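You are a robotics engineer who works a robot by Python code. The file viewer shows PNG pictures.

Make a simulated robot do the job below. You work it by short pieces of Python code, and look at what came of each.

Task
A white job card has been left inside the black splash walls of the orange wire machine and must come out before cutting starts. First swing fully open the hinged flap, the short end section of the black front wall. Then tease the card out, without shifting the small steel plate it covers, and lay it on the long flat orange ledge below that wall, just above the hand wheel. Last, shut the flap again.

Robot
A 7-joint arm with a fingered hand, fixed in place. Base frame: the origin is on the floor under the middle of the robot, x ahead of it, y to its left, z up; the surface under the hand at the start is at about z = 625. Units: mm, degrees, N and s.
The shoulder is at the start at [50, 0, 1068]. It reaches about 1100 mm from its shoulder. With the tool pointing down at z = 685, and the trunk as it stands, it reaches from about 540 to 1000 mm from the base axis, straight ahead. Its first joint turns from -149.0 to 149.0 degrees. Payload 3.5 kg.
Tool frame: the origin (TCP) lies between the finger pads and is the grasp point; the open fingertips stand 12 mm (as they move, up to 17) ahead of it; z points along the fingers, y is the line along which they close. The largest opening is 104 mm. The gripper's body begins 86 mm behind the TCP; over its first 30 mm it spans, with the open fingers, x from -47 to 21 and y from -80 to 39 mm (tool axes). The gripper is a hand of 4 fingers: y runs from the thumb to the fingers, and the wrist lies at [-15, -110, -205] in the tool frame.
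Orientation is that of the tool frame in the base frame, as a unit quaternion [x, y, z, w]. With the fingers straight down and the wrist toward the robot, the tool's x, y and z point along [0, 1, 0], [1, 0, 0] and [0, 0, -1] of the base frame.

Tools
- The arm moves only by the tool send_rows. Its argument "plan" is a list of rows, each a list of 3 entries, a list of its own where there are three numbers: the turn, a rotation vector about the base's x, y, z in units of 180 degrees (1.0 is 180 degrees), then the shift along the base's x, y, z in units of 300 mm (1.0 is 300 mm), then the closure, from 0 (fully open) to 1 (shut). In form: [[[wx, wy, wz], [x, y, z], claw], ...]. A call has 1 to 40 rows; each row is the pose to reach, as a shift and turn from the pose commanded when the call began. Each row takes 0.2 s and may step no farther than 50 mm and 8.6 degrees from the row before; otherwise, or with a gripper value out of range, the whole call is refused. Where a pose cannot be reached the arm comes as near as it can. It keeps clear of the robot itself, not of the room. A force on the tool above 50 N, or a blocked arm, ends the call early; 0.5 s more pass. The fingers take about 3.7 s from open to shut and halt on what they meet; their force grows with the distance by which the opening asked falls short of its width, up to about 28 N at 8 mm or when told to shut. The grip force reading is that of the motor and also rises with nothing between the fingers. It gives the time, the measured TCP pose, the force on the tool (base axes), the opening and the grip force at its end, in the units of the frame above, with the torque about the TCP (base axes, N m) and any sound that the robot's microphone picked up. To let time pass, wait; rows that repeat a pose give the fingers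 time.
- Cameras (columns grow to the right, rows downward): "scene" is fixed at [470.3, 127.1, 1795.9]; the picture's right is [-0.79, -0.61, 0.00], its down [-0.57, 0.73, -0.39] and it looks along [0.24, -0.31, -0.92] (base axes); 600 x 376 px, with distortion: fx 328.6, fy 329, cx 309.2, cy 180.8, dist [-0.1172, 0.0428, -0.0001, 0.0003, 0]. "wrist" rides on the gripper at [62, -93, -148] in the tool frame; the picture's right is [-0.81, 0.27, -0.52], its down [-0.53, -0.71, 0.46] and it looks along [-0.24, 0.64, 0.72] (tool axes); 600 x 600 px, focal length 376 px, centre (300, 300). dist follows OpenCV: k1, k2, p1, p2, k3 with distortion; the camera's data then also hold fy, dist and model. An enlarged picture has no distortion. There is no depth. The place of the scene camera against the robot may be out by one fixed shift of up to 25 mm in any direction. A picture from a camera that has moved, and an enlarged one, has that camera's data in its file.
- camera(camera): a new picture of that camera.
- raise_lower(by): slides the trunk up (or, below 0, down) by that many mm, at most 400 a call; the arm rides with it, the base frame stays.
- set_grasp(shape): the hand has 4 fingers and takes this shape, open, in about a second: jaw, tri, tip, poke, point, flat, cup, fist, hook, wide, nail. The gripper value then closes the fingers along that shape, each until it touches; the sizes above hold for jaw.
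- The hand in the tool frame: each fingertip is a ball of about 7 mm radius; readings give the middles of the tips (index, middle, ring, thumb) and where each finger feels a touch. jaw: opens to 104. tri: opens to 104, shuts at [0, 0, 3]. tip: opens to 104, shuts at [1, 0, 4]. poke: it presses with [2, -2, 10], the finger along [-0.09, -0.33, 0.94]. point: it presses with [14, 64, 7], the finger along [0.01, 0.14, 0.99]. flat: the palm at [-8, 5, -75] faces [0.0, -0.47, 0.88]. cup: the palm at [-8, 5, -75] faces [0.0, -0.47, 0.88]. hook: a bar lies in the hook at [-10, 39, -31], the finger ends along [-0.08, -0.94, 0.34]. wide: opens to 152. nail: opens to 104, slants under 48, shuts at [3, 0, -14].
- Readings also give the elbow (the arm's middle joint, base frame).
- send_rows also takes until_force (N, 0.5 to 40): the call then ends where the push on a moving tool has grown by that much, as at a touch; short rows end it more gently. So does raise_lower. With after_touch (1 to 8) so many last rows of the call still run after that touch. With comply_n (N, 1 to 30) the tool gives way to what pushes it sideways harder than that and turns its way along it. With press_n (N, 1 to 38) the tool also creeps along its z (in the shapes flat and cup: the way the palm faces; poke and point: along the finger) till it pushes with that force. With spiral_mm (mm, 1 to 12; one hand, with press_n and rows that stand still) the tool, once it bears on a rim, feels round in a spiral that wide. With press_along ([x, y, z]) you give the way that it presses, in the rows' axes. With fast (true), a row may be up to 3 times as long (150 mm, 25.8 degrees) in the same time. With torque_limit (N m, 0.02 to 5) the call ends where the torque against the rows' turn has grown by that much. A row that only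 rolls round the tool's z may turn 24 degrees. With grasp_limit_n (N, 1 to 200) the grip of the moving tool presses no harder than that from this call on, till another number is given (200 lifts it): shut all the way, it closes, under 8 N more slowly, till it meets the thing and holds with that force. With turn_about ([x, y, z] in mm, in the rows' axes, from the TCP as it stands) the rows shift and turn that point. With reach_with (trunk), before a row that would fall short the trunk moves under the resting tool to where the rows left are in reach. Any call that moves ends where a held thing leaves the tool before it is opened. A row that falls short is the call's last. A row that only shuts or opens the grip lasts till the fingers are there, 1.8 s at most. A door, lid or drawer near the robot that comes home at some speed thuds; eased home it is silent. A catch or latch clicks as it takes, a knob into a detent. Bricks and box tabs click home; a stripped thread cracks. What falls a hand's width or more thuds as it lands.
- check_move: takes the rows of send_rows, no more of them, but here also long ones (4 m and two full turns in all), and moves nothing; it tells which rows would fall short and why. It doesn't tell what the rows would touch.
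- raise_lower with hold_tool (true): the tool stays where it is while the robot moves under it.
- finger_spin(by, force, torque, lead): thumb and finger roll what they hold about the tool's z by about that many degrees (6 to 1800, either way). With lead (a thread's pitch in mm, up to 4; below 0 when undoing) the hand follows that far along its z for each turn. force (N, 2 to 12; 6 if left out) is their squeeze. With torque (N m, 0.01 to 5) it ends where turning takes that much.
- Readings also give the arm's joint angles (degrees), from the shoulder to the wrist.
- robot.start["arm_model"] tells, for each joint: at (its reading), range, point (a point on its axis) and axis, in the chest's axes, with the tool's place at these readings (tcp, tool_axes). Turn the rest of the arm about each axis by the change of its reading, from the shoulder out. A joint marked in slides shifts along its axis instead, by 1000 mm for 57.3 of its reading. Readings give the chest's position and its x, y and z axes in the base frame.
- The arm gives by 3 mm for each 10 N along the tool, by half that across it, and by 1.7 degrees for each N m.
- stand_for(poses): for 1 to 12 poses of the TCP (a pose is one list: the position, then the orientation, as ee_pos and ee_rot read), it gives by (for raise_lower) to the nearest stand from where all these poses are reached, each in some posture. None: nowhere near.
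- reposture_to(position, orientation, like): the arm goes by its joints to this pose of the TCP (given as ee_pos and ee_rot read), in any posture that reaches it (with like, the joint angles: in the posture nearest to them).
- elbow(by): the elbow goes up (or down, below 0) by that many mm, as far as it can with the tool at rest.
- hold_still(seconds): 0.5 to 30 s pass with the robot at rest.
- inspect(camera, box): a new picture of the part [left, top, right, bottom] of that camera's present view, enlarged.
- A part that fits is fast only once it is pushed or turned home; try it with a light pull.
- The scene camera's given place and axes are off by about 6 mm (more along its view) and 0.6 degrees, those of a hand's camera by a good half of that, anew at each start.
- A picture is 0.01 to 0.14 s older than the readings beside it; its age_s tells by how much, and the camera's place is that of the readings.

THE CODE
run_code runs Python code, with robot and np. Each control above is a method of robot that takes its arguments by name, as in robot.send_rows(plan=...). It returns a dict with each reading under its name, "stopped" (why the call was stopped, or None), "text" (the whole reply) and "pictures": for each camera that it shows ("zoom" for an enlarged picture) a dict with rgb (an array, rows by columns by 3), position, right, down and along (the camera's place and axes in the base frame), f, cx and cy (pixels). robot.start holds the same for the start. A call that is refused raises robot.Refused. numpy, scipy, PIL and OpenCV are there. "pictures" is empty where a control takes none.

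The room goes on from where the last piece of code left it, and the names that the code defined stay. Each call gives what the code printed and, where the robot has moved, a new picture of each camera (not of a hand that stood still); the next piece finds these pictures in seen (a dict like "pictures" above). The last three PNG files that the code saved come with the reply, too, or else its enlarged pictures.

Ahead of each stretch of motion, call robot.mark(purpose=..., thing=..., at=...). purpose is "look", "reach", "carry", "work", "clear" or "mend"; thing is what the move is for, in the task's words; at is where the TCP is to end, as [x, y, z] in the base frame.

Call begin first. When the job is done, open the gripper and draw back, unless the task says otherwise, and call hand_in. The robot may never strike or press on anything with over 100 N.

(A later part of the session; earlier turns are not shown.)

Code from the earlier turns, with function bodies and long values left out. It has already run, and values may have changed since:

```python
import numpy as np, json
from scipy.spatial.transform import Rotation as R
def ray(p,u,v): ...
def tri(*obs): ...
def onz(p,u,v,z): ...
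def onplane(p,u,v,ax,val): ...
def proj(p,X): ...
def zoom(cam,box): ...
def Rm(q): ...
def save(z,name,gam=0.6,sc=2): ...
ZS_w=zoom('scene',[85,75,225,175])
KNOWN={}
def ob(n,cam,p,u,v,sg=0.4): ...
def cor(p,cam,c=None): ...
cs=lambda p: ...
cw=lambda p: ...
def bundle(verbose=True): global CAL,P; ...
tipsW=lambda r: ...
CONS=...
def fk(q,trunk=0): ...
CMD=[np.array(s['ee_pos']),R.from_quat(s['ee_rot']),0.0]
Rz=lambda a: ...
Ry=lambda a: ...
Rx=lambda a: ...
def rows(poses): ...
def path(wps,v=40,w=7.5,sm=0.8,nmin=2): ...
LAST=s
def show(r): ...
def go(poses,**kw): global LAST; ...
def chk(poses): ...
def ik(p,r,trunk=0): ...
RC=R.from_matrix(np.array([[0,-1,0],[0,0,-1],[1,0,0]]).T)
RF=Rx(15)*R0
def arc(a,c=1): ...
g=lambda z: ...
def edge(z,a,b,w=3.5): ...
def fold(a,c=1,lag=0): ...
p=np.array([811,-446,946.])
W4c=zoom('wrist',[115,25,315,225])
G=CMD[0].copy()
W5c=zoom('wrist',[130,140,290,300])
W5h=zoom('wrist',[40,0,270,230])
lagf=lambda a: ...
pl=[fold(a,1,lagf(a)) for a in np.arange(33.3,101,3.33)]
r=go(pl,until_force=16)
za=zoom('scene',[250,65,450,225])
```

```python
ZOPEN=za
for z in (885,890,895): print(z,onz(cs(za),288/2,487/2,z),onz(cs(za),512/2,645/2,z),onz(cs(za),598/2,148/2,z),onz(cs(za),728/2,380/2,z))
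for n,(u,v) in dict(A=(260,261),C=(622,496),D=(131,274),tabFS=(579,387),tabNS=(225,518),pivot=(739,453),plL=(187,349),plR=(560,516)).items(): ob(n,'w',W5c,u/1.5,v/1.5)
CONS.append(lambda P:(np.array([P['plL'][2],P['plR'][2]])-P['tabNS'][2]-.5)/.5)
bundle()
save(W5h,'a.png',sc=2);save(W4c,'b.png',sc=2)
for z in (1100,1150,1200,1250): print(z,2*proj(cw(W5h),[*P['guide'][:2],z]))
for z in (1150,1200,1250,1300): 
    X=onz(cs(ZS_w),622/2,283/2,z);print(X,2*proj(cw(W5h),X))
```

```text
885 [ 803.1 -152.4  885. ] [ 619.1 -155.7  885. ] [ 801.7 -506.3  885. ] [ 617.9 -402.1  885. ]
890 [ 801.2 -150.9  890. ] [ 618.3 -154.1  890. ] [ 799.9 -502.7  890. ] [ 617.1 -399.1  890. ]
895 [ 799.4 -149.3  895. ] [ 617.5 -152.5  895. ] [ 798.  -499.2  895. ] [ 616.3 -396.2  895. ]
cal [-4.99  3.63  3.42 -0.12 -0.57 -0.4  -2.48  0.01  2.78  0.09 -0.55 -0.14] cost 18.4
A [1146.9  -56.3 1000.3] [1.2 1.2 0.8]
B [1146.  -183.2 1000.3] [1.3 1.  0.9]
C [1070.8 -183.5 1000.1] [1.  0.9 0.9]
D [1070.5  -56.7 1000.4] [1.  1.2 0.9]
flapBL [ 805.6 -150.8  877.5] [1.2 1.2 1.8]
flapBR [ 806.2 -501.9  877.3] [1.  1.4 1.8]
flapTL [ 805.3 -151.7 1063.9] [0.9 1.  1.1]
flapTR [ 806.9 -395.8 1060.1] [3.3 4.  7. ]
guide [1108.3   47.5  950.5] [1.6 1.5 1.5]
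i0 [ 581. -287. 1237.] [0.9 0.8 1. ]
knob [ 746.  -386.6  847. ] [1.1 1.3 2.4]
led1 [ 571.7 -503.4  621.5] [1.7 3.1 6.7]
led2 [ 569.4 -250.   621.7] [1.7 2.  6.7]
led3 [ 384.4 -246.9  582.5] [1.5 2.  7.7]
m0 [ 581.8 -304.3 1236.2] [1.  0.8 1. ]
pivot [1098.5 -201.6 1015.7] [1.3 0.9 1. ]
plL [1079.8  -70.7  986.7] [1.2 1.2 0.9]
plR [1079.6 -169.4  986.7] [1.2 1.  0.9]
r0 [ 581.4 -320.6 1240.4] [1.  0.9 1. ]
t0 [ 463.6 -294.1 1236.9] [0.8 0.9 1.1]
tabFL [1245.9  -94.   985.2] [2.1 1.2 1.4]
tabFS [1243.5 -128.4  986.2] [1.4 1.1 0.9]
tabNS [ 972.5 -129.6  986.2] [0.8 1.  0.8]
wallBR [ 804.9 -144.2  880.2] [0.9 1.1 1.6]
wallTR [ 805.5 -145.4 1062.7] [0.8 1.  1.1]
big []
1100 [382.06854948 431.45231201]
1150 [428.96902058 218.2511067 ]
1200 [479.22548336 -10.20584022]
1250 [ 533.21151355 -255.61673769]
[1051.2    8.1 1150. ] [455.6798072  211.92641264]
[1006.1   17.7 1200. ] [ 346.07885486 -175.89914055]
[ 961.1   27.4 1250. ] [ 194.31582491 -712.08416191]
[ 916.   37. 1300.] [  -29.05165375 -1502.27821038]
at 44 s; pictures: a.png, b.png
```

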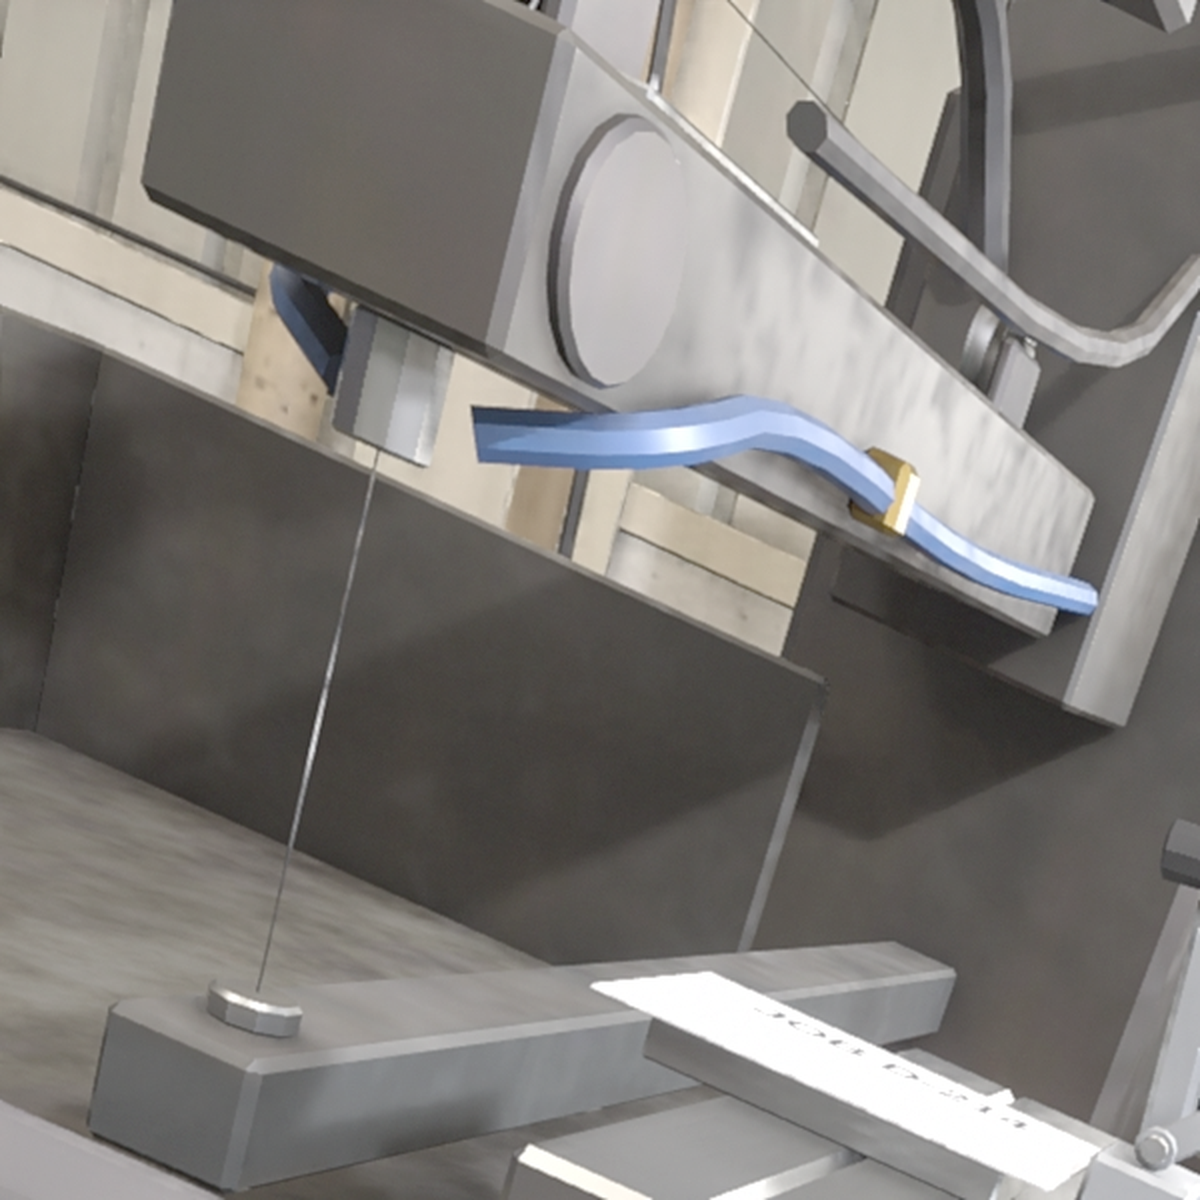

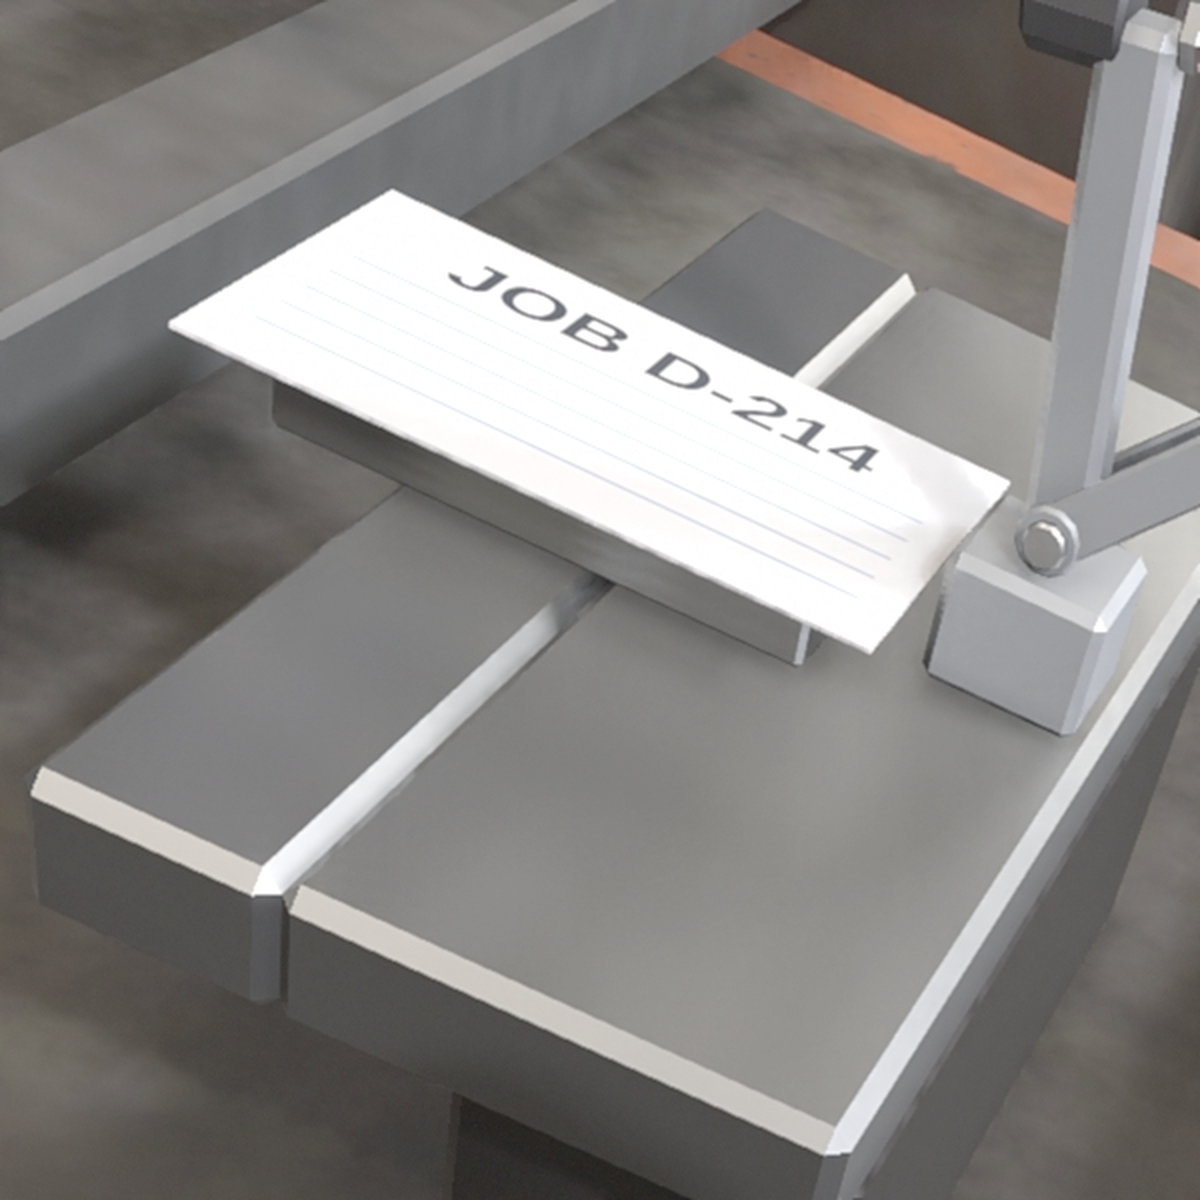

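```python
for n,(u,v) in dict(A=(392,189),B=(1010,484),C=(872,651),D=(169,322),tabFS=(906,274),tabNS=(263,867),pivot=(1043,546),plL=(272,421),plR=(798,664)).items(): ob(n,'w',W4c,u/2,v/2)
bundle(False)
for n in ['A','B','C','D','plL','plR','tabNS']: print(n,P[n].round(1))
xf=P['tabNS'][0]-3
print('table corner',onplane(cw(W4c),31/2,793/2,0,xf),onplane(cw(W4c),38/2,900/2,0,xf),onz(cw(W4c),44/2,767/2,P['tabNS'][2]))
def RB(yaw,tilt,roll): return Rz(yaw)*Ry(tilt)*Rx(roll)*RC
def thumb(c): return np.array([0,-(59-51*c),2.8])
for yaw,tilt,roll in [(-20,5,15),(-20,5,0),(-20,0,10),(-25,0,10),(-15,5,10),(-20,8,10)]:
    r_=RB(yaw,tilt,roll);p=np.array([1108,-92,1008])-r_.apply(thumb(.45))
    print(yaw,tilt,roll,p.round(),ik(p,r_),robot.stand_for(poses=[list(p)+list(r_.as_quat())])['text'][:100])
    print('    ',[(p+r_.apply(x)).round().tolist() for x in [(6,36,4),(22,0,-75),(22,-15,-85),(20,45,-35),(-47,50,-60),(62,-93,-148)]])
for t in (25,30,35):
    r_=Ry(t)*RB(-20,5,0);p=[635,-20,665];print(ik(p,r_),robot.stand_for(poses=[list(p)+list(r_.as_quat())])['text'][:100])
```

```text
A [1146.8  -56.3 1000.1]
B [1146.1 -183.4 1000. ]
C [1070.9 -183.7  999.9]
D [1070.5  -56.7 1000.2]
plL [1079.5  -70.6  986.6]
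plR [1079.7 -169.5  986.6]
tabNS [ 972.4 -129.6  986.1]
table corner [969.4 -95.7 983.4] [969.4 -95.3 964.8] [972.6 -95.8 986.1]
-20 5 15 [1106.  -81.  974.] {'W': array([ 918.,  -28., 1101.]), 'L': 869, 'el': 2, 'j5': -7, 'j6': -43, 'j7': -151} by: None
     [[1108.0, -78.0, 937.0], [1028.0, -75.0, 974.0], [1018.0, -76.0, 990.0], [1066.0, -75.0, 928.0], [1067.0, -5.0, 943.0], [945.0, -112.0, 1060.0]]
-20 5 0 [1102.  -90.  972.] {'W': array([ 924.,   -9., 1100.]), 'L': 876, 'el': 2, 'j5': -19, 'j6': -47, 'j7': -153} by: None
     [[1101.0, -96.0, 936.0], [1025.0, -85.0, 979.0], [1017.0, -82.0, 995.0], [1059.0, -95.0, 931.0], [1058.0, -24.0, 928.0], [950.0, -101.0, 1078.0]]
-20 0 10 [1108.  -85.  972.] {'W': array([ 913.,  -19., 1084.]), 'L': 864, 'el': 1, 'j5': -14, 'j6': -39, 'j7': -149} by: None
     [[1111.0, -86.0, 936.0], [1030.0, -80.0, 969.0], [1019.0, -79.0, 983.0], [1071.0, -84.0, 925.0], [1070.0, -13.0, 931.0], [942.0, -107.0, 1053.0]]
-25 0 10 [1108.  -85.  972.] {'W': array([ 920.,   -3., 1084.]), 'L': 871, 'el': 1, 'j5': -22, 'j6': -41, 'j7': -140} by: None
     [[1112.0, -87.0, 936.0], [1031.0, -73.0, 969.0], [1021.0, -71.0, 983.0], [1071.0, -81.0, 925.0], [1077.0, -10.0, 931.0], [941.0, -93.0, 1053.0]]
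-15 5 10 [1104.  -84.  973.] {'W': array([ 915.,  -38., 1102.]), 'L': 867, 'el': 2, 'j5': -5, 'j6': -44, 'j7': -160} by: None
     [[1105.0, -84.0, 936.0], [1026.0, -86.0, 976.0], [1017.0, -86.0, 991.0], [1063.0, -86.0, 928.0], [1057.0, -15.0, 937.0], [948.0, -123.0, 1066.0]]
-20 8 10 [1103.  -83.  973.] {'W': array([ 925.,  -24., 1112.]), 'L': 877, 'el': 3, 'j5': -10, 'j6': -48, 'j7': -153} by: None
     [[1102.0, -83.0, 937.0], [1025.0, -78.0, 980.0], [1017.0, -78.0, 996.0], [1060.0, -81.0, 931.0], [1060.0, -10.0, 941.0], [949.0, -110.0, 1074.0]]
{'W': array([528.,  61., 856.]), 'L': 527, 'el': -24, 'j5': -23, 'j6': -49, 'j7': -144} by: 0.0
{'W': array([545.,  61., 865.]), 'L': 539, 'el': -22, 'j5': -20, 'j6': -55, 'j7': -147} by: 0.0
{'W': array([562.,  61., 872.]), 'L': 553, 'el': -21, 'j5': -18, 'j6': -61, 'j7': -150} by: 0.0
at 44 s; pictures: scene, wrist
```

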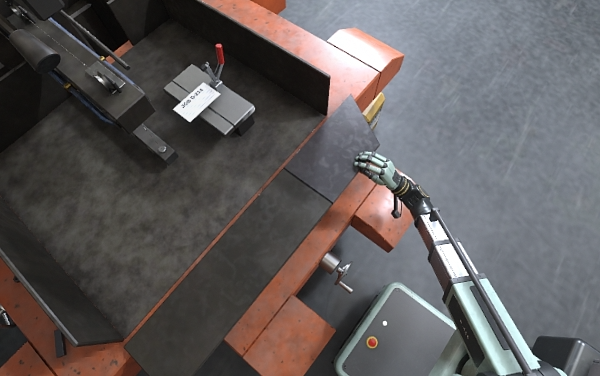

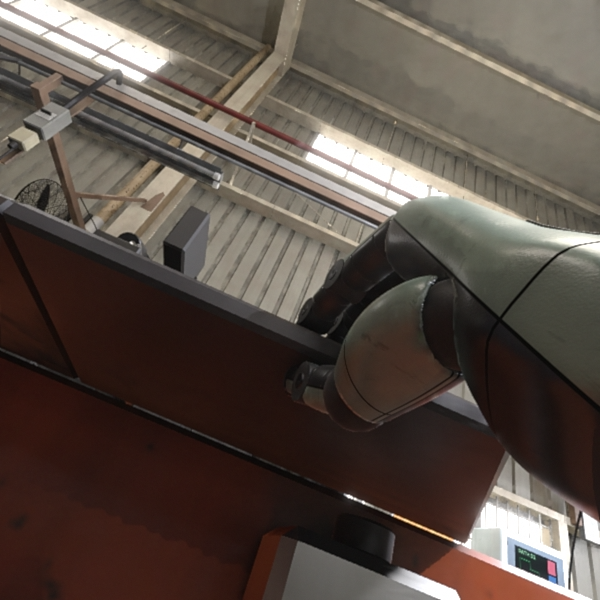

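```python
RT=RB(-20,5,10)
Rn=CMD[1]
wp=[([590,-305,895],Rn,.55),([600,-290,960],RB(10,20,155),.5),([720,-190,1000],RB(0,25,95),.45),([880,-60,1000],RB(-15,15,35),.45),([1000,-45,990],RT,.45)]
pl=path(wp,v=42,w=8);print(len(pl))
for p,r_,c in pl: print(p.round(),ik(p,r_))
chk(wp+[([x,-80,980],RT,.45) for x in range(1060,1131,10)])
for x in range(1050,1111,10):
    print(x,ik([x,-80,975],RT)['L'],robot.stand_for(poses=[[x,-80,975]+list(RT.as_quat())])['text'][:100])
```

```text
25
[ 625. -300.  885.] {'W': array([ 422., -366.,  791.]), 'L': 592, 'el': -28, 'j5': 133, 'j6': -82, 'j7': -130}
[ 607. -302.  893.] {'W': array([ 403., -370.,  802.]), 'L': 577, 'el': -27, 'j5': 131, 'j6': -83, 'j7': -129}
[ 594. -302.  908.] {'W': array([ 389., -377.,  828.]), 'L': 562, 'el': -25, 'j5': 127, 'j6': -83, 'j7': -129}
[ 595. -298.  925.] {'W': array([ 386., -384.,  863.]), 'L': 550, 'el': -22, 'j5': 121, 'j6': -82, 'j7': -130}
[ 598. -294.  942.] {'W': array([ 387., -387.,  901.]), 'L': 541, 'el': -18, 'j5': 114, 'j6': -80, 'j7': -131}
[ 604. -287.  956.] {'W': array([ 394., -387.,  935.]), 'L': 535, 'el': -14, 'j5': 108, 'j6': -79, 'j7': -133}
[ 617. -276.  965.] {'W': array([ 409., -383.,  960.]), 'L': 536, 'el': -12, 'j5': 104, 'j6': -78, 'j7': -135}
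[ 633. -263.  971.] {'W': array([ 429., -376.,  981.]), 'L': 541, 'el': -9, 'j5': 99, 'j6': -77, 'j7': -139}
[ 650. -249.  977.] {'W': array([ 449., -366., 1002.]), 'L': 546, 'el': -7, 'j5': 94, 'j6': -77, 'j7': -142}
[ 666. -235.  982.] {'W': array([ 470., -354., 1023.]), 'L': 552, 'el': -5, 'j5': 89, 'j6': -76, 'j7': -145}
[ 683. -221.  988.] {'W': array([ 491., -340., 1045.]), 'L': 558, 'el': -2, 'j5': 84, 'j6': -75, 'j7': -148}
[ 700. -207.  993.] {'W': array([ 511., -324., 1066.]), 'L': 564, 'el': 0, 'j5': 79, 'j6': -74, 'j7': -150}
[ 717. -192.  998.] {'W': array([ 532., -304., 1086.]), 'L': 571, 'el': 2, 'j5': 73, 'j6': -72, 'j7': -152}
[ 738. -176. 1000.] {'W': array([ 555., -279., 1102.]), 'L': 578, 'el': 3, 'j5': 67, 'j6': -69, 'j7': -154}
[ 759. -158. 1000.] {'W': array([ 578., -249., 1115.]), 'L': 586, 'el': 5, 'j5': 60, 'j6': -66, 'j7': -155}
[ 782. -140. 1000.] {'W': array([ 601., -217., 1126.]), 'L': 596, 'el': 6, 'j5': 53, 'j6': -63, 'j7': -156}
[ 804. -122. 1000.] {'W': array([ 624., -184., 1135.]), 'L': 607, 'el': 6, 'j5': 46, 'j6': -60, 'j7': -157}
[ 826. -104. 1000.] {'W': array([ 646., -150., 1142.]), 'L': 620, 'el': 7, 'j5': 38, 'j6': -58, 'j7': -156}
[ 848.  -86. 1000.] {'W': array([ 669., -115., 1146.]), 'L': 635, 'el': 7, 'j5': 30, 'j6': -56, 'j7': -156}
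[ 872.  -70. 1000.] {'W': array([ 692.,  -82., 1148.]), 'L': 653, 'el': 7, 'j5': 21, 'j6': -53, 'j7': -155}
[902. -59. 998.] {'W': array([ 721.,  -51., 1145.]), 'L': 677, 'el': 7, 'j5': 12, 'j6': -51, 'j7': -154}
[936. -53. 995.] {'W': array([ 753.,  -25., 1139.]), 'L': 708, 'el': 6, 'j5': 3, 'j6': -49, 'j7': -152}
[970. -49. 992.] {'W': array([ 787.,   -2., 1129.]), 'L': 740, 'el': 5, 'j5': -6, 'j6': -48, 'j7': -150}
[993. -46. 991.] {'W': array([ 809.,   13., 1121.]), 'L': 761, 'el': 4, 'j5': -12, 'j6': -47, 'j7': -149}
[1000.  -45.  990.] {'W': array([ 815.,   17., 1119.]), 'L': 768, 'el': 4, 'j5': -14, 'j6': -47, 'j7': -148}
would fall short: row 11, 12, 13 (row 11: joint 3, 4 at its end (1 is at the shoulder); short by 4.0 mm and 0.0 degrees; no clear posture reaches the last pose from here; with reach_with the robot looks for a place from which the rows are in reach)
fingertips at the last pose, as now bent (base frame): [[1135.0, -86.0, 960.0], [1143.0, -69.0, 962.0], [1144.0, -52.0, 965.0], [1134.0, -83.0, 983.0]]
1050 817 by: 0.0
1060 827 by: None
1070 837 by: None
1080 847 by: None
1090 857 by: None
1100 867 by: None
1110 877 by: None
at 44 s; pictures: scene, wrist
```

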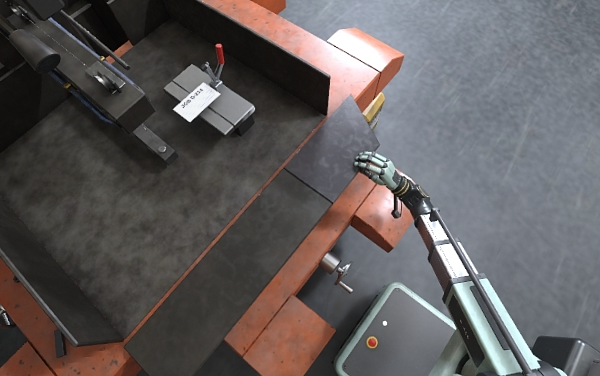

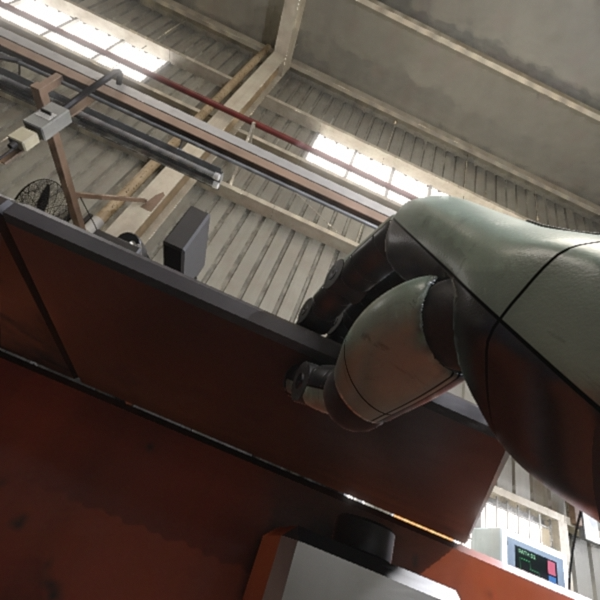

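```python
RT=RB(-20,3,10)
robot.mark(purpose='clear',thing='hinged flap',at=[580,-305,893])
p=CMD[0]+[0,0,2]
r=go([(p,Rn,.8),(p,Rn,.55)])
robot.mark(purpose='reach',thing='white job card',at=[1040,-62,985])
wp=[([578,-305,892],Rn,.55),([598,-290,960],RB(10,20,155),.5),([720,-190,1000],RB(0,25,95),.45),([880,-60,1000],RB(-15,15,35),.45),([990,-48,990],RT,.45),([1040,-62,985],RT,.45)]
r=go(path(wp,v=42,w=8))
```

```text
t: 45.5
ee_pos: [635.0, -300.3, 882.2]
ee_rot: [0.461, 0.582, 0.535, 0.403]
wrist_force: [-0.4, 0.6, 0.1]
moment: [0.04, 0.04, 0.0]
grip_width: 46.4
finger_force: 0.0
shape: jaw
fingertips: [[6.7, 31.3, 3.7], [-10.2, 30.0, 4.0], [-27.7, 31.7, -0.4], [0.1, -31.1, 3.6]]
joint angles: [43.9, 62.6, 5.9, 5.3, 132.9, -80.2, -128.9]
elbow: [369.7, -305.5, 836.9]
joints allow a turn about the tool's z of: [10.0, -60.0]
trunk travel left (down, up): [-554.0, 156.0]
chest position: [-0.8, 0.1, 1069.3]
chest axes: [[1.0, 0.0, 0.0005], [0.0, 1.0, 0.0001], [-0.0005, -0.0001, 1.0]]
t: 51.5
ee_pos: [1043.3, -62.0, 981.0]
ee_rot: [-0.353, 0.622, -0.536, 0.448]
wrist_force: [-1.1, -0.2, 0.0]
moment: [0.02, -0.01, -0.01]
grip_width: 55.8
finger_force: 0.1
shape: jaw
fingertips: [[6.2, 34.5, 3.9], [-11.4, 35.0, 4.4], [-28.5, 36.4, 0.1], [-0.7, -36.3, 3.7]]
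joint angles: [-0.2, 92.2, 11.8, 11.3, -15.4, -41.6, -147.2]
elbow: [753.1, 1.4, 1094.8]
joints allow a turn about the tool's z of: [60.0, -90.0]
trunk travel left (down, up): [-554.0, 156.0]
chest position: [-0.4, 0.7, 1067.9]
chest axes: [[1.0, 0.0, 0.0], [0.0, 1.0, -0.0004], [0.0, 0.0004, 1.0]]
at 51 s; pictures: scene, wrist
```

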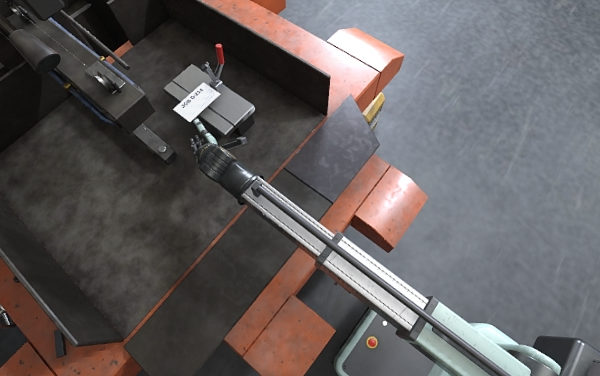

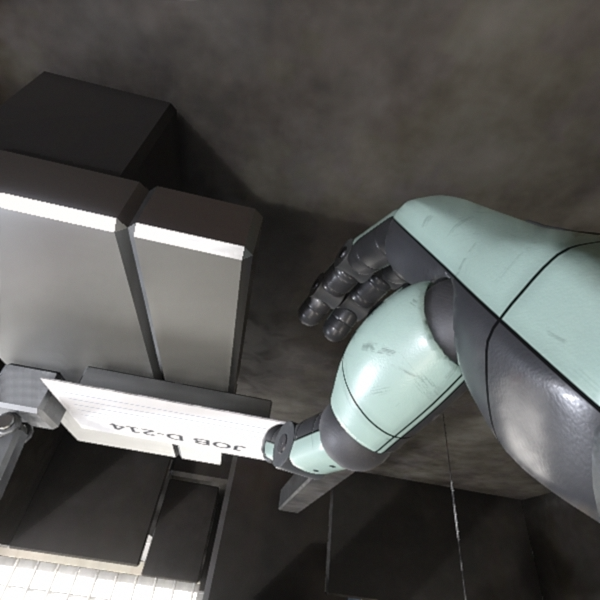

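```python
def sync(): CMD[0]=np.array(LAST['ee_pos']);CMD[1]=R.from_quat(LAST['ee_rot'])
sync();print(np.degrees((CMD[1]*RT.inv()).as_rotvec()))
r6=LAST;W6=seen['wrist']
W6c=zoom('wrist',[20,200,320,500]);save(W6c,'a.png',sc=2,gam=.8)
S6=zoom('scene',[160,75,270,160]);save(S6,'b.png',sc=2,gam=.8)
for n in ['A','B','C','D','tabNS','tabFS','plL','plR']: print(n,(2*proj(cw(W6c),P[n])).round(),(2*proj(cs(S6),P[n])).round())
for X in tipsW(LAST): print(X.round(1),(2*proj(cw(W6c),X)).round(),(2*proj(cs(S6),X)).round())
```

```text
[-0.27863932 -1.65936079 -0.54631804]
A [1054. 1065.] [234. 308.]
B [280. 926.] [505.  75.]
C [119. 734.] [657. 181.]
D [1141.  925.] [389. 425.]
tabNS [494. 184.] [763. 457.]
tabFS [ 676. 1043.] [219.  62.]
plL [1040.  828.] [415. 406.]
plR [305. 689.] [620. 219.]
[1046.2  -63.   945.9] [1175.  463.] [504. 536.]
[1052.8  -46.9  948.5] [1276.  528.] [455. 553.]
[1054.8  -29.4  950.3] [1391.  571.] [412. 581.]
[1045.5  -69.  1016.7] [1057.  986.] [452. 412.]
at 51 s; pictures: a.png, b.png
```

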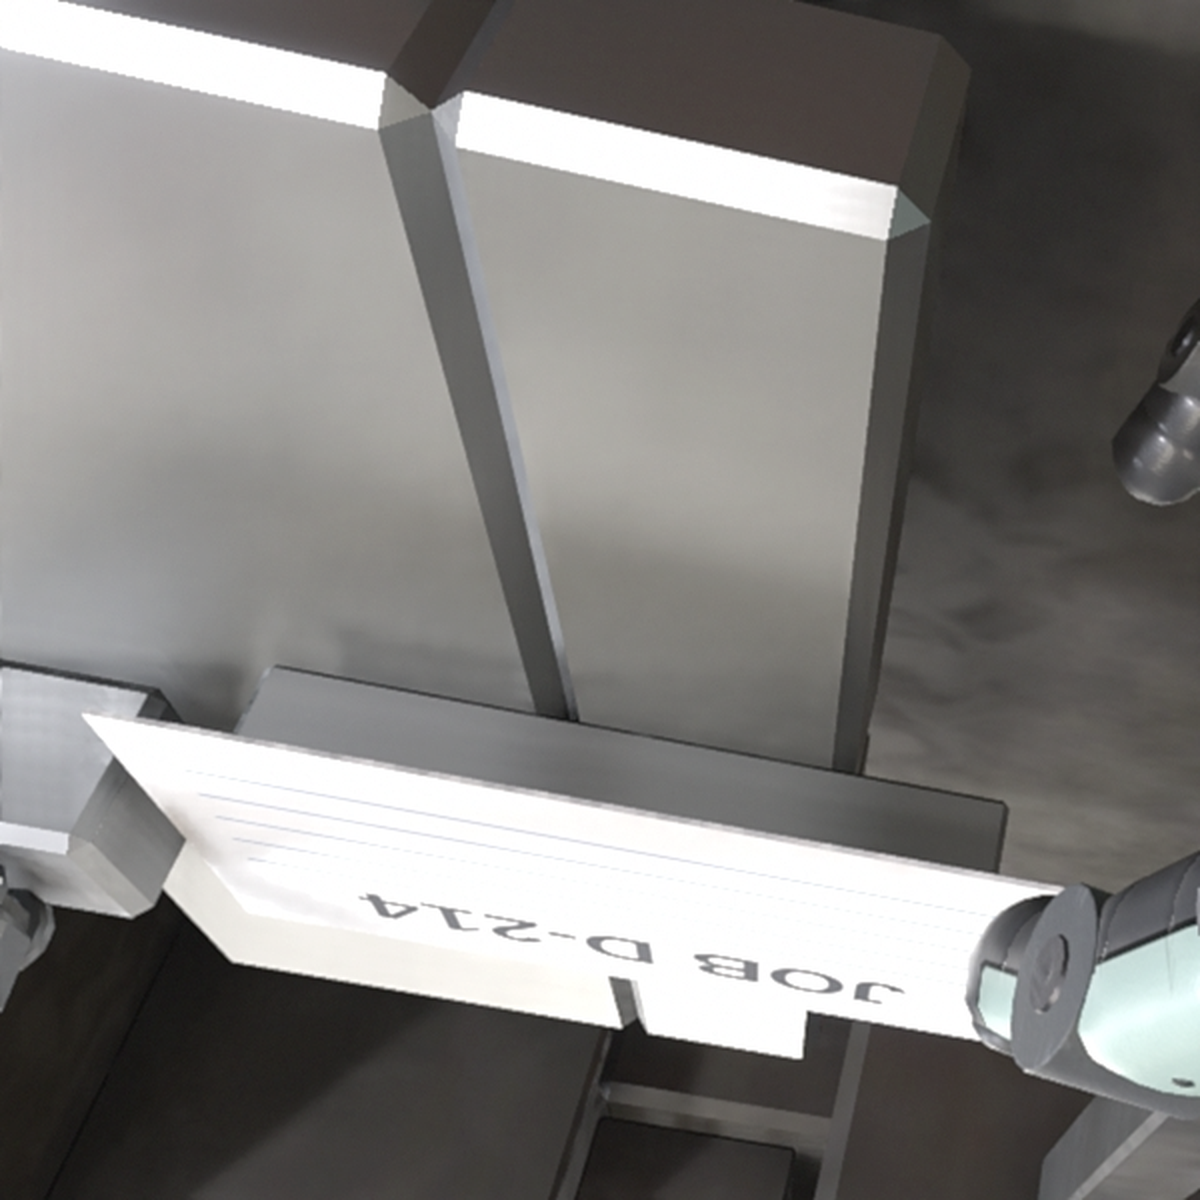

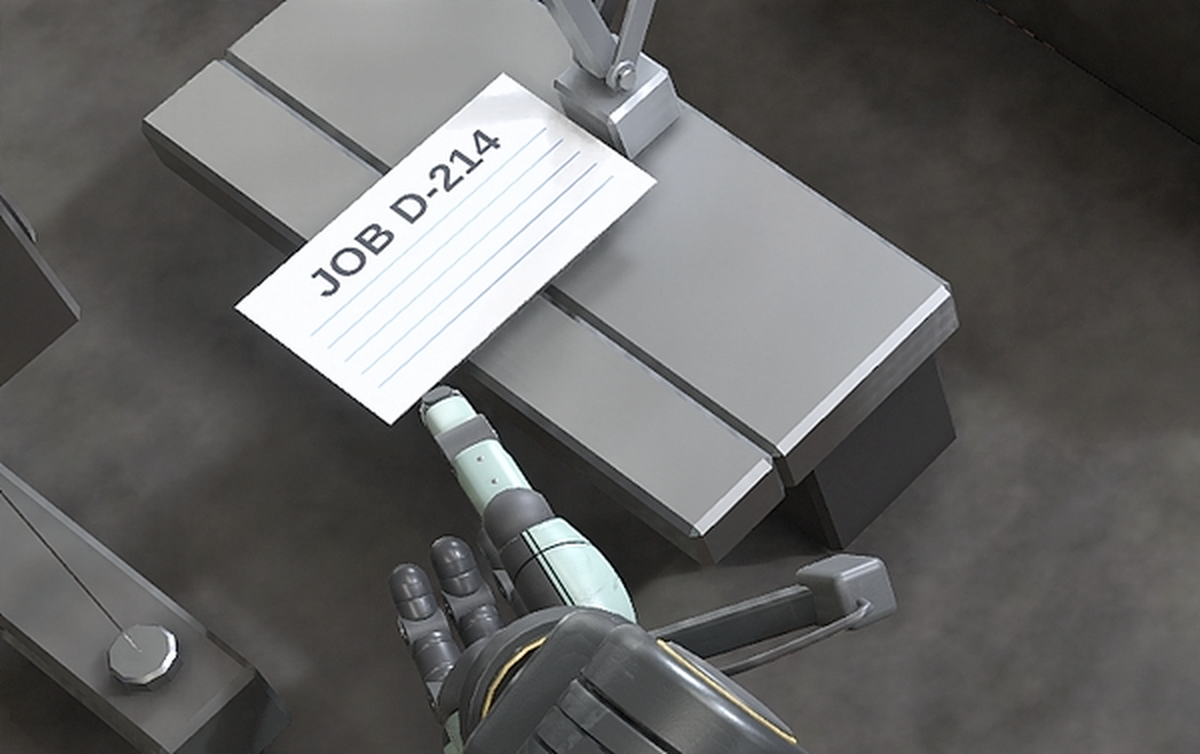

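```python
print(W6['position'],W6c['position'],W6['along'],W6c['along'])
for n,(u,v) in dict(B=(246,914),C=(81,714),tabFS=(646,1035),tabNS=(456,148),tabFL=(802,1059),plL=(1003,801),plR=(274,667)).items(): ob(n,'w',W6c,u/2,v/2,.6)
T=tipsW(r6)
for i,n in enumerate(['i6','m6','r6','t6']): KNOWN[n]=(T[i],1.)
ob('m6','s',S6,451/2,558/2);ob('r6','s',S6,409/2,583/2);ob('t6','s',S6,445/2,410/2)
ob('i6','w',W6c,1163/2,455/2,1);ob('t6','w',W6c,1042/2,977/2,1.5);ob('m6','w',W6,335,331,1)
bundle()
```

```text
[ 879.2  -84.9 1065.4] [ 879.2  -84.9 1065.4] [ 0.7894  0.0836 -0.6082] [ 0.7894  0.0836 -0.6082]
cal [-6.46  4.96  5.91  0.08 -0.35 -0.48 -1.82  0.6   2.7  -0.02 -0.34 -0.38] cost 50.8
A [1145.1  -59.4  999.5] [0.9 0.4 0.4]
B [1144.3 -186.   999.9] [0.8 0.3 0.4]
C [1070.2 -186.1  999.3] [0.6 0.2 0.4]
D [1069.2  -59.7  999.5] [0.8 0.5 0.5]
flapBL [ 804.7 -154.4  877.5] [1.1 0.6 1.6]
flapBR [ 806.3 -505.8  877.4] [0.9 1.1 1.6]
flapTL [ 804.5 -154.2 1063.6] [0.7 0.5 0.9]
flapTR [ 806.2 -397.5 1061.4] [3.2 3.9 6.8]
guide [1106.9   44.2  949.1] [1.5 0.9 1.3]
i0 [ 580.8 -288.3 1237.2] [0.8 0.6 0.9]
i6 [1046.3  -63.2  945.9] [0.9 0.5 0.7]
knob [ 745.6 -390.3  847.5] [1.  0.9 2.2]
led1 [ 571.6 -509.8  619.9] [1.4 2.8 6.7]
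led2 [ 569.  -255.3  620. ] [1.4 1.6 6.6]
led3 [ 383.6 -252.5  580.4] [1.1 1.6 7.6]
m0 [ 581.5 -305.6 1236.5] [0.9 0.7 0.9]
m6 [1052.6  -47.5  948.9] [0.8 0.5 0.7]
pivot [1097.5 -204.1 1014.9] [1.2 0.4 0.7]
plL [1077.7  -74.   985.8] [0.9 0.4 0.5]
plR [1079.3 -171.8  985.5] [0.7 0.2 0.4]
r0 [ 581.2 -321.5 1240.8] [1.  0.8 1. ]
r6 [1054.4  -30.2  950.2] [0.8 0.8 0.9]
t0 [ 463.5 -295.1 1237.2] [0.7 0.8 1.1]
t6 [1045.7  -69.4 1016.8] [0.8 0.5 0.6]
tabFL [1242.3  -97.8  985.7] [1.4 0.5 0.7]
tabFS [1241.3 -131.8  985.7] [1.1 0.4 0.4]
tabNS [ 972.4 -131.7  984.9] [0.5 0.2 0.4]
wallBR [ 804.2 -147.7  879.9] [0.7 0.6 1.4]
wallTR [ 804.8 -147.9 1062.3] [0.6 0.5 0.8]
big []
at 51 s; pictures: none, as the robot has not moved
```

```python
TH=np.array([-.4,-36,3.3])
tcp_for=lambda X,r_=RT:np.array(X,float)-r_.apply(TH)
p1=tcp_for([1105,-93,1012]);print(p1,ik(p1,RT))
robot.mark(purpose='reach',thing='white job card',at=tcp_for([1105,-93,1006]).tolist())
r=go(path([(tcp_for([1085,-80,1019]),RT,.45),(tcp_for([1104,-92.5,1016]),RT,.45),(p1,RT,.45)],v=16,sm=.6))
print(tipsW(r)[3])
r=go([(p1-[0,0,d],RT,.45) for d in np.arange(1,9.1,1)],until_force=1.5)
print(tipsW(r)[3])
S7=zoom('scene',[160,75,270,160]);save(S7,'b.png',sc=2,gam=.8)
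W7c=zoom('wrist',[150,280,390,520]);save(W7c,'a.png',sc=1.5,gam=.8)
```

```text
[1102.15962859  -85.73286245  976.69885268] {'W': array([ 913.,  -22., 1098.]), 'L': 865, 'el': 2, 'j5': -12, 'j6': -42, 'j7': -151}
t: 53.2
ee_pos: [1101.8, -86.2, 977.9]
ee_rot: [-0.359, 0.63, -0.528, 0.442]
wrist_force: [0.0, 0.4, -0.3]
moment: [-0.01, -0.02, 0.0]
grip_width: 55.8
finger_force: 0.1
shape: jaw
fingertips: [[6.2, 34.5, 3.9], [-11.4, 35.0, 4.4], [-28.5, 36.4, 0.1], [-0.7, -36.3, 3.7]]
joint angles: [1.5, 92.1, 13.6, 13.0, -12.4, -42.5, -150.6]
elbow: [811.3, -19.3, 1093.9]
joints allow a turn about the tool's z of: [60.0, -10.0]
trunk travel left (down, up): [-554.0, 156.0]
chest position: [-0.3, 0.7, 1067.9]
chest axes: [[1.0, 0.0, -0.0001], [0.0, 1.0, -0.0003], [0.0001, 0.0003, 1.0]]
[1104.98636673  -93.54541962 1013.5056439 ]
t: 56.7
ee_pos: [1104.0, -87.0, 969.2]
ee_rot: [-0.36, 0.629, -0.528, 0.442]
wrist_force: [1.0, 0.2, 2.8]
moment: [-0.02, 0.03, 0.0]
grip_width: 56.8
finger_force: 0.1
shape: jaw
fingertips: [[6.2, 34.5, 3.9], [-11.4, 35.0, 4.4], [-28.5, 36.4, 0.1], [0.3, -37.0, 3.5]]
touch: [-, -, -, [0.7, -30.5, 2.9]]
joint angles: [1.5, 91.5, 13.6, 13.0, -12.5, -42.0, -150.5]
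elbow: [813.6, -17.2, 1091.4]
joints allow a turn about the tool's z of: [60.0, -10.0]
trunk travel left (down, up): [-553.0, 157.0]
chest position: [-0.5, 0.7, 1067.9]
chest axes: [[1.0, 0.0, 0.0001], [0.0, 1.0, -0.0004], [-0.0001, 0.0004, 1.0]]
stopped in row 9: the force on the tool changed by as much as was asked; the commanded pose now lies on the row's line, as far along as the tool got
[1106.66020909  -95.24885065 1005.34166226]
at 57 s; pictures: scene, wrist, b.png, a.png
```

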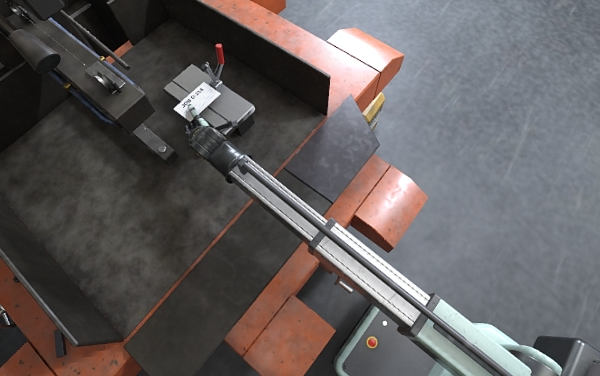

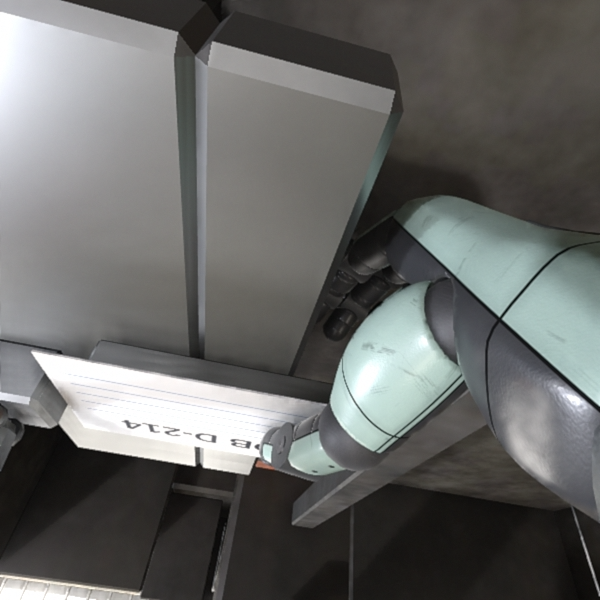

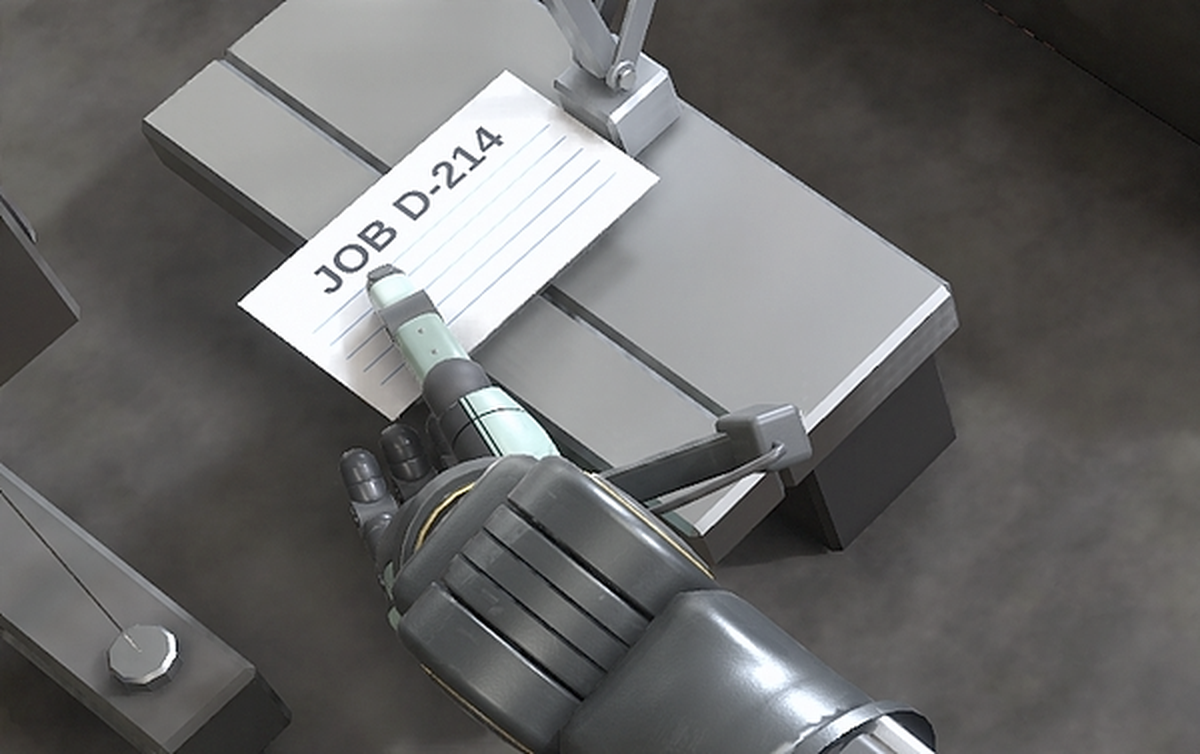

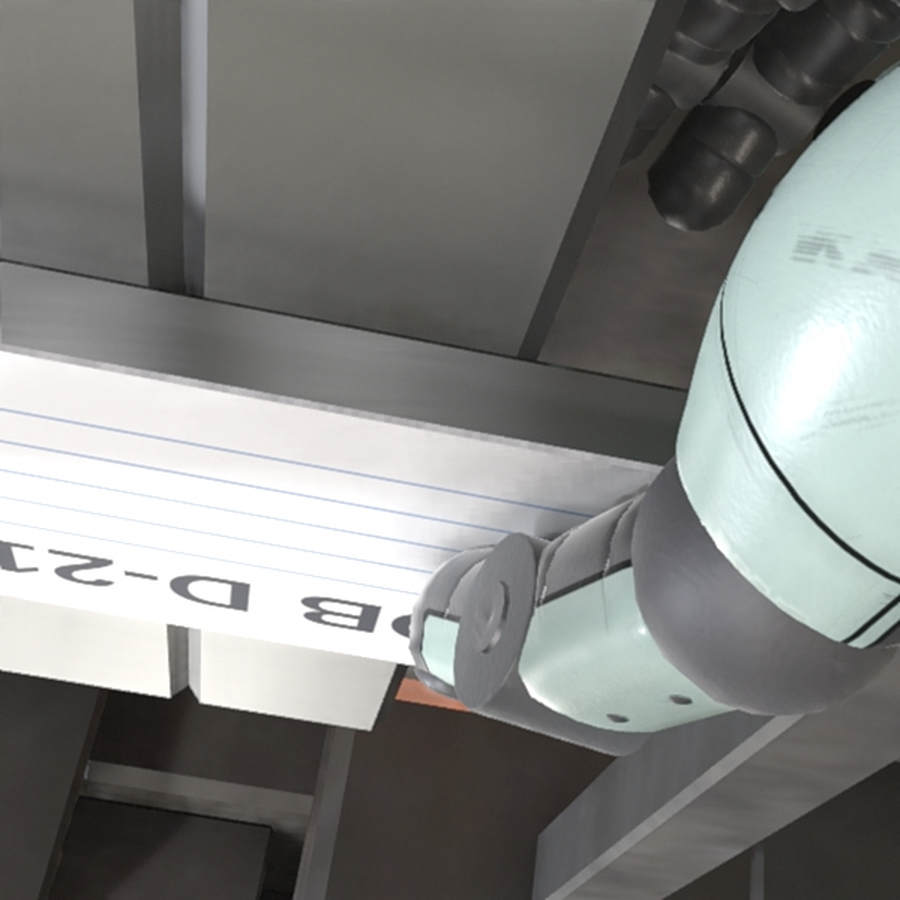

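```python
W7=seen['wrist'];W7p=zoom('wrist',[20,260,220,460]);save(W7p,'a.png',sc=1.5,gam=.8)
print('before',[onz(cw(W6c),u/2,v/2,985.5) for u,v in [(274,667),(578,722),(158,690)]])
```

```text
before [array([1079.2, -171.8,  985.5]), array([1078.1, -132. ,  985.5]), array([1095.2, -191.6,  985.5])]
at 57 s; pictures: a.png
```

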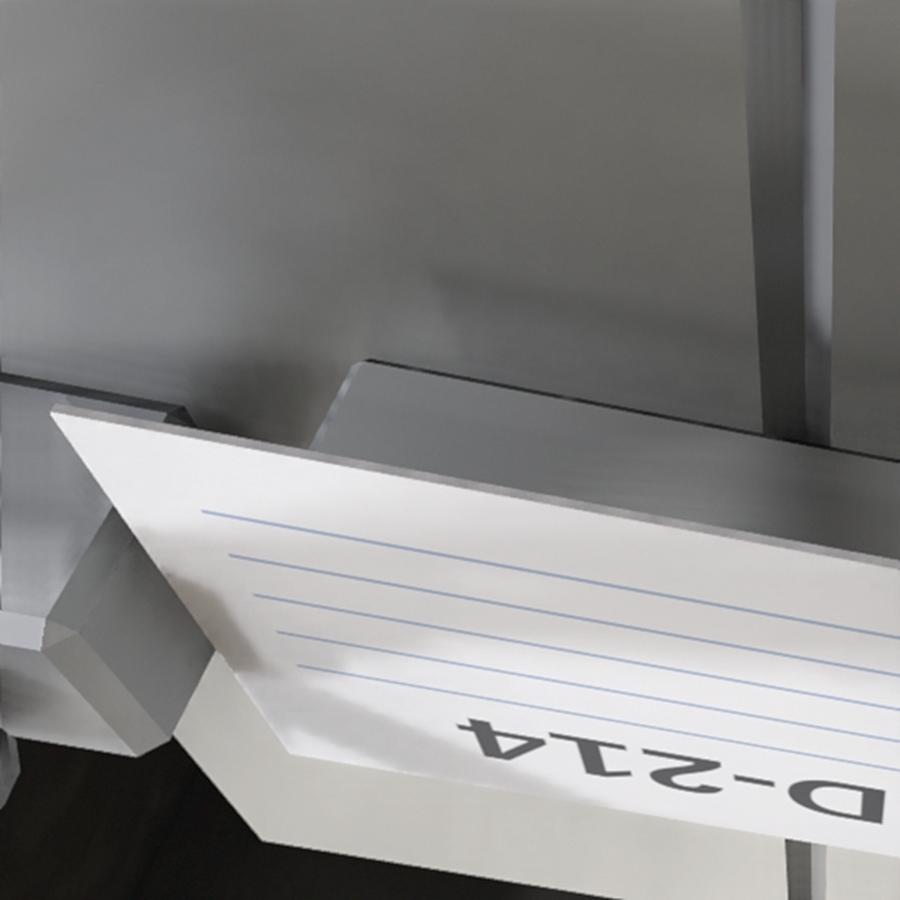

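```python
now=[onz(cw(W7p),u/1.5,v/1.5,985.5) for u,v in [(366,360),(830,447),(184,405)]];print(now)
d=(now[0]-now[2])-np.array([-16,19.8,0]);print(d)
if np.abs(d).max()<1.2:
    sync()
    b=CMD[0].copy();D=np.array([-22,14,0.])
    robot.mark(purpose='work',thing='white job card',at=(b+D).tolist())
    r=go([(b+D*t,CMD[1],.45) for t in (.04,.12,.22,.34,.46,.58,.7,.82,.92,1)],press_n=1.5,press_along=[0,0,-1])
    print(tipsW(r)[3])
    S8=zoom('scene',[160,75,270,160]);save(S8,'b.png',sc=2,gam=.8)
    W8c=zoom('wrist',[20,220,320,520]);save(W8c,'a.png',sc=2,gam=.8)
```

```text
[array([1080.9, -170.2,  985.5]), array([1080.3, -130. ,  985.5]), array([1096.4, -189.9,  985.5])]
[ 0.5 -0.1  0. ]
t: 59.4
ee_pos: [1080.0, -73.2, 969.0]
ee_rot: [-0.36, 0.629, -0.528, 0.442]
wrist_force: [0.6, -0.8, 2.8]
moment: [-0.02, -0.02, -0.04]
grip_width: 56.0
finger_force: 0.0
shape: jaw
fingertips: [[6.2, 34.5, 3.9], [-11.4, 35.0, 4.4], [-28.5, 36.4, 0.1], [0.1, -36.2, 2.5]]
touch: [-, -, -, [0.2, -30.3, 2.3]]
joint angles: [0.6, 91.7, 13.0, 12.4, -13.5, -42.3, -149.2]
elbow: [793.0, -10.8, 1091.6]
joints allow a turn about the tool's z of: [60.0, -50.0]
trunk travel left (down, up): [-553.0, 157.0]
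chest position: [-0.5, 0.7, 1067.9]
chest axes: [[1.0, 0.0, 0.0001], [0.0, 1.0, -0.0004], [-0.0001, 0.0004, 1.0]]
[1081.80448004  -80.77243015 1004.44153148]
at 60 s; pictures: scene, wrist, b.png, a.png
```

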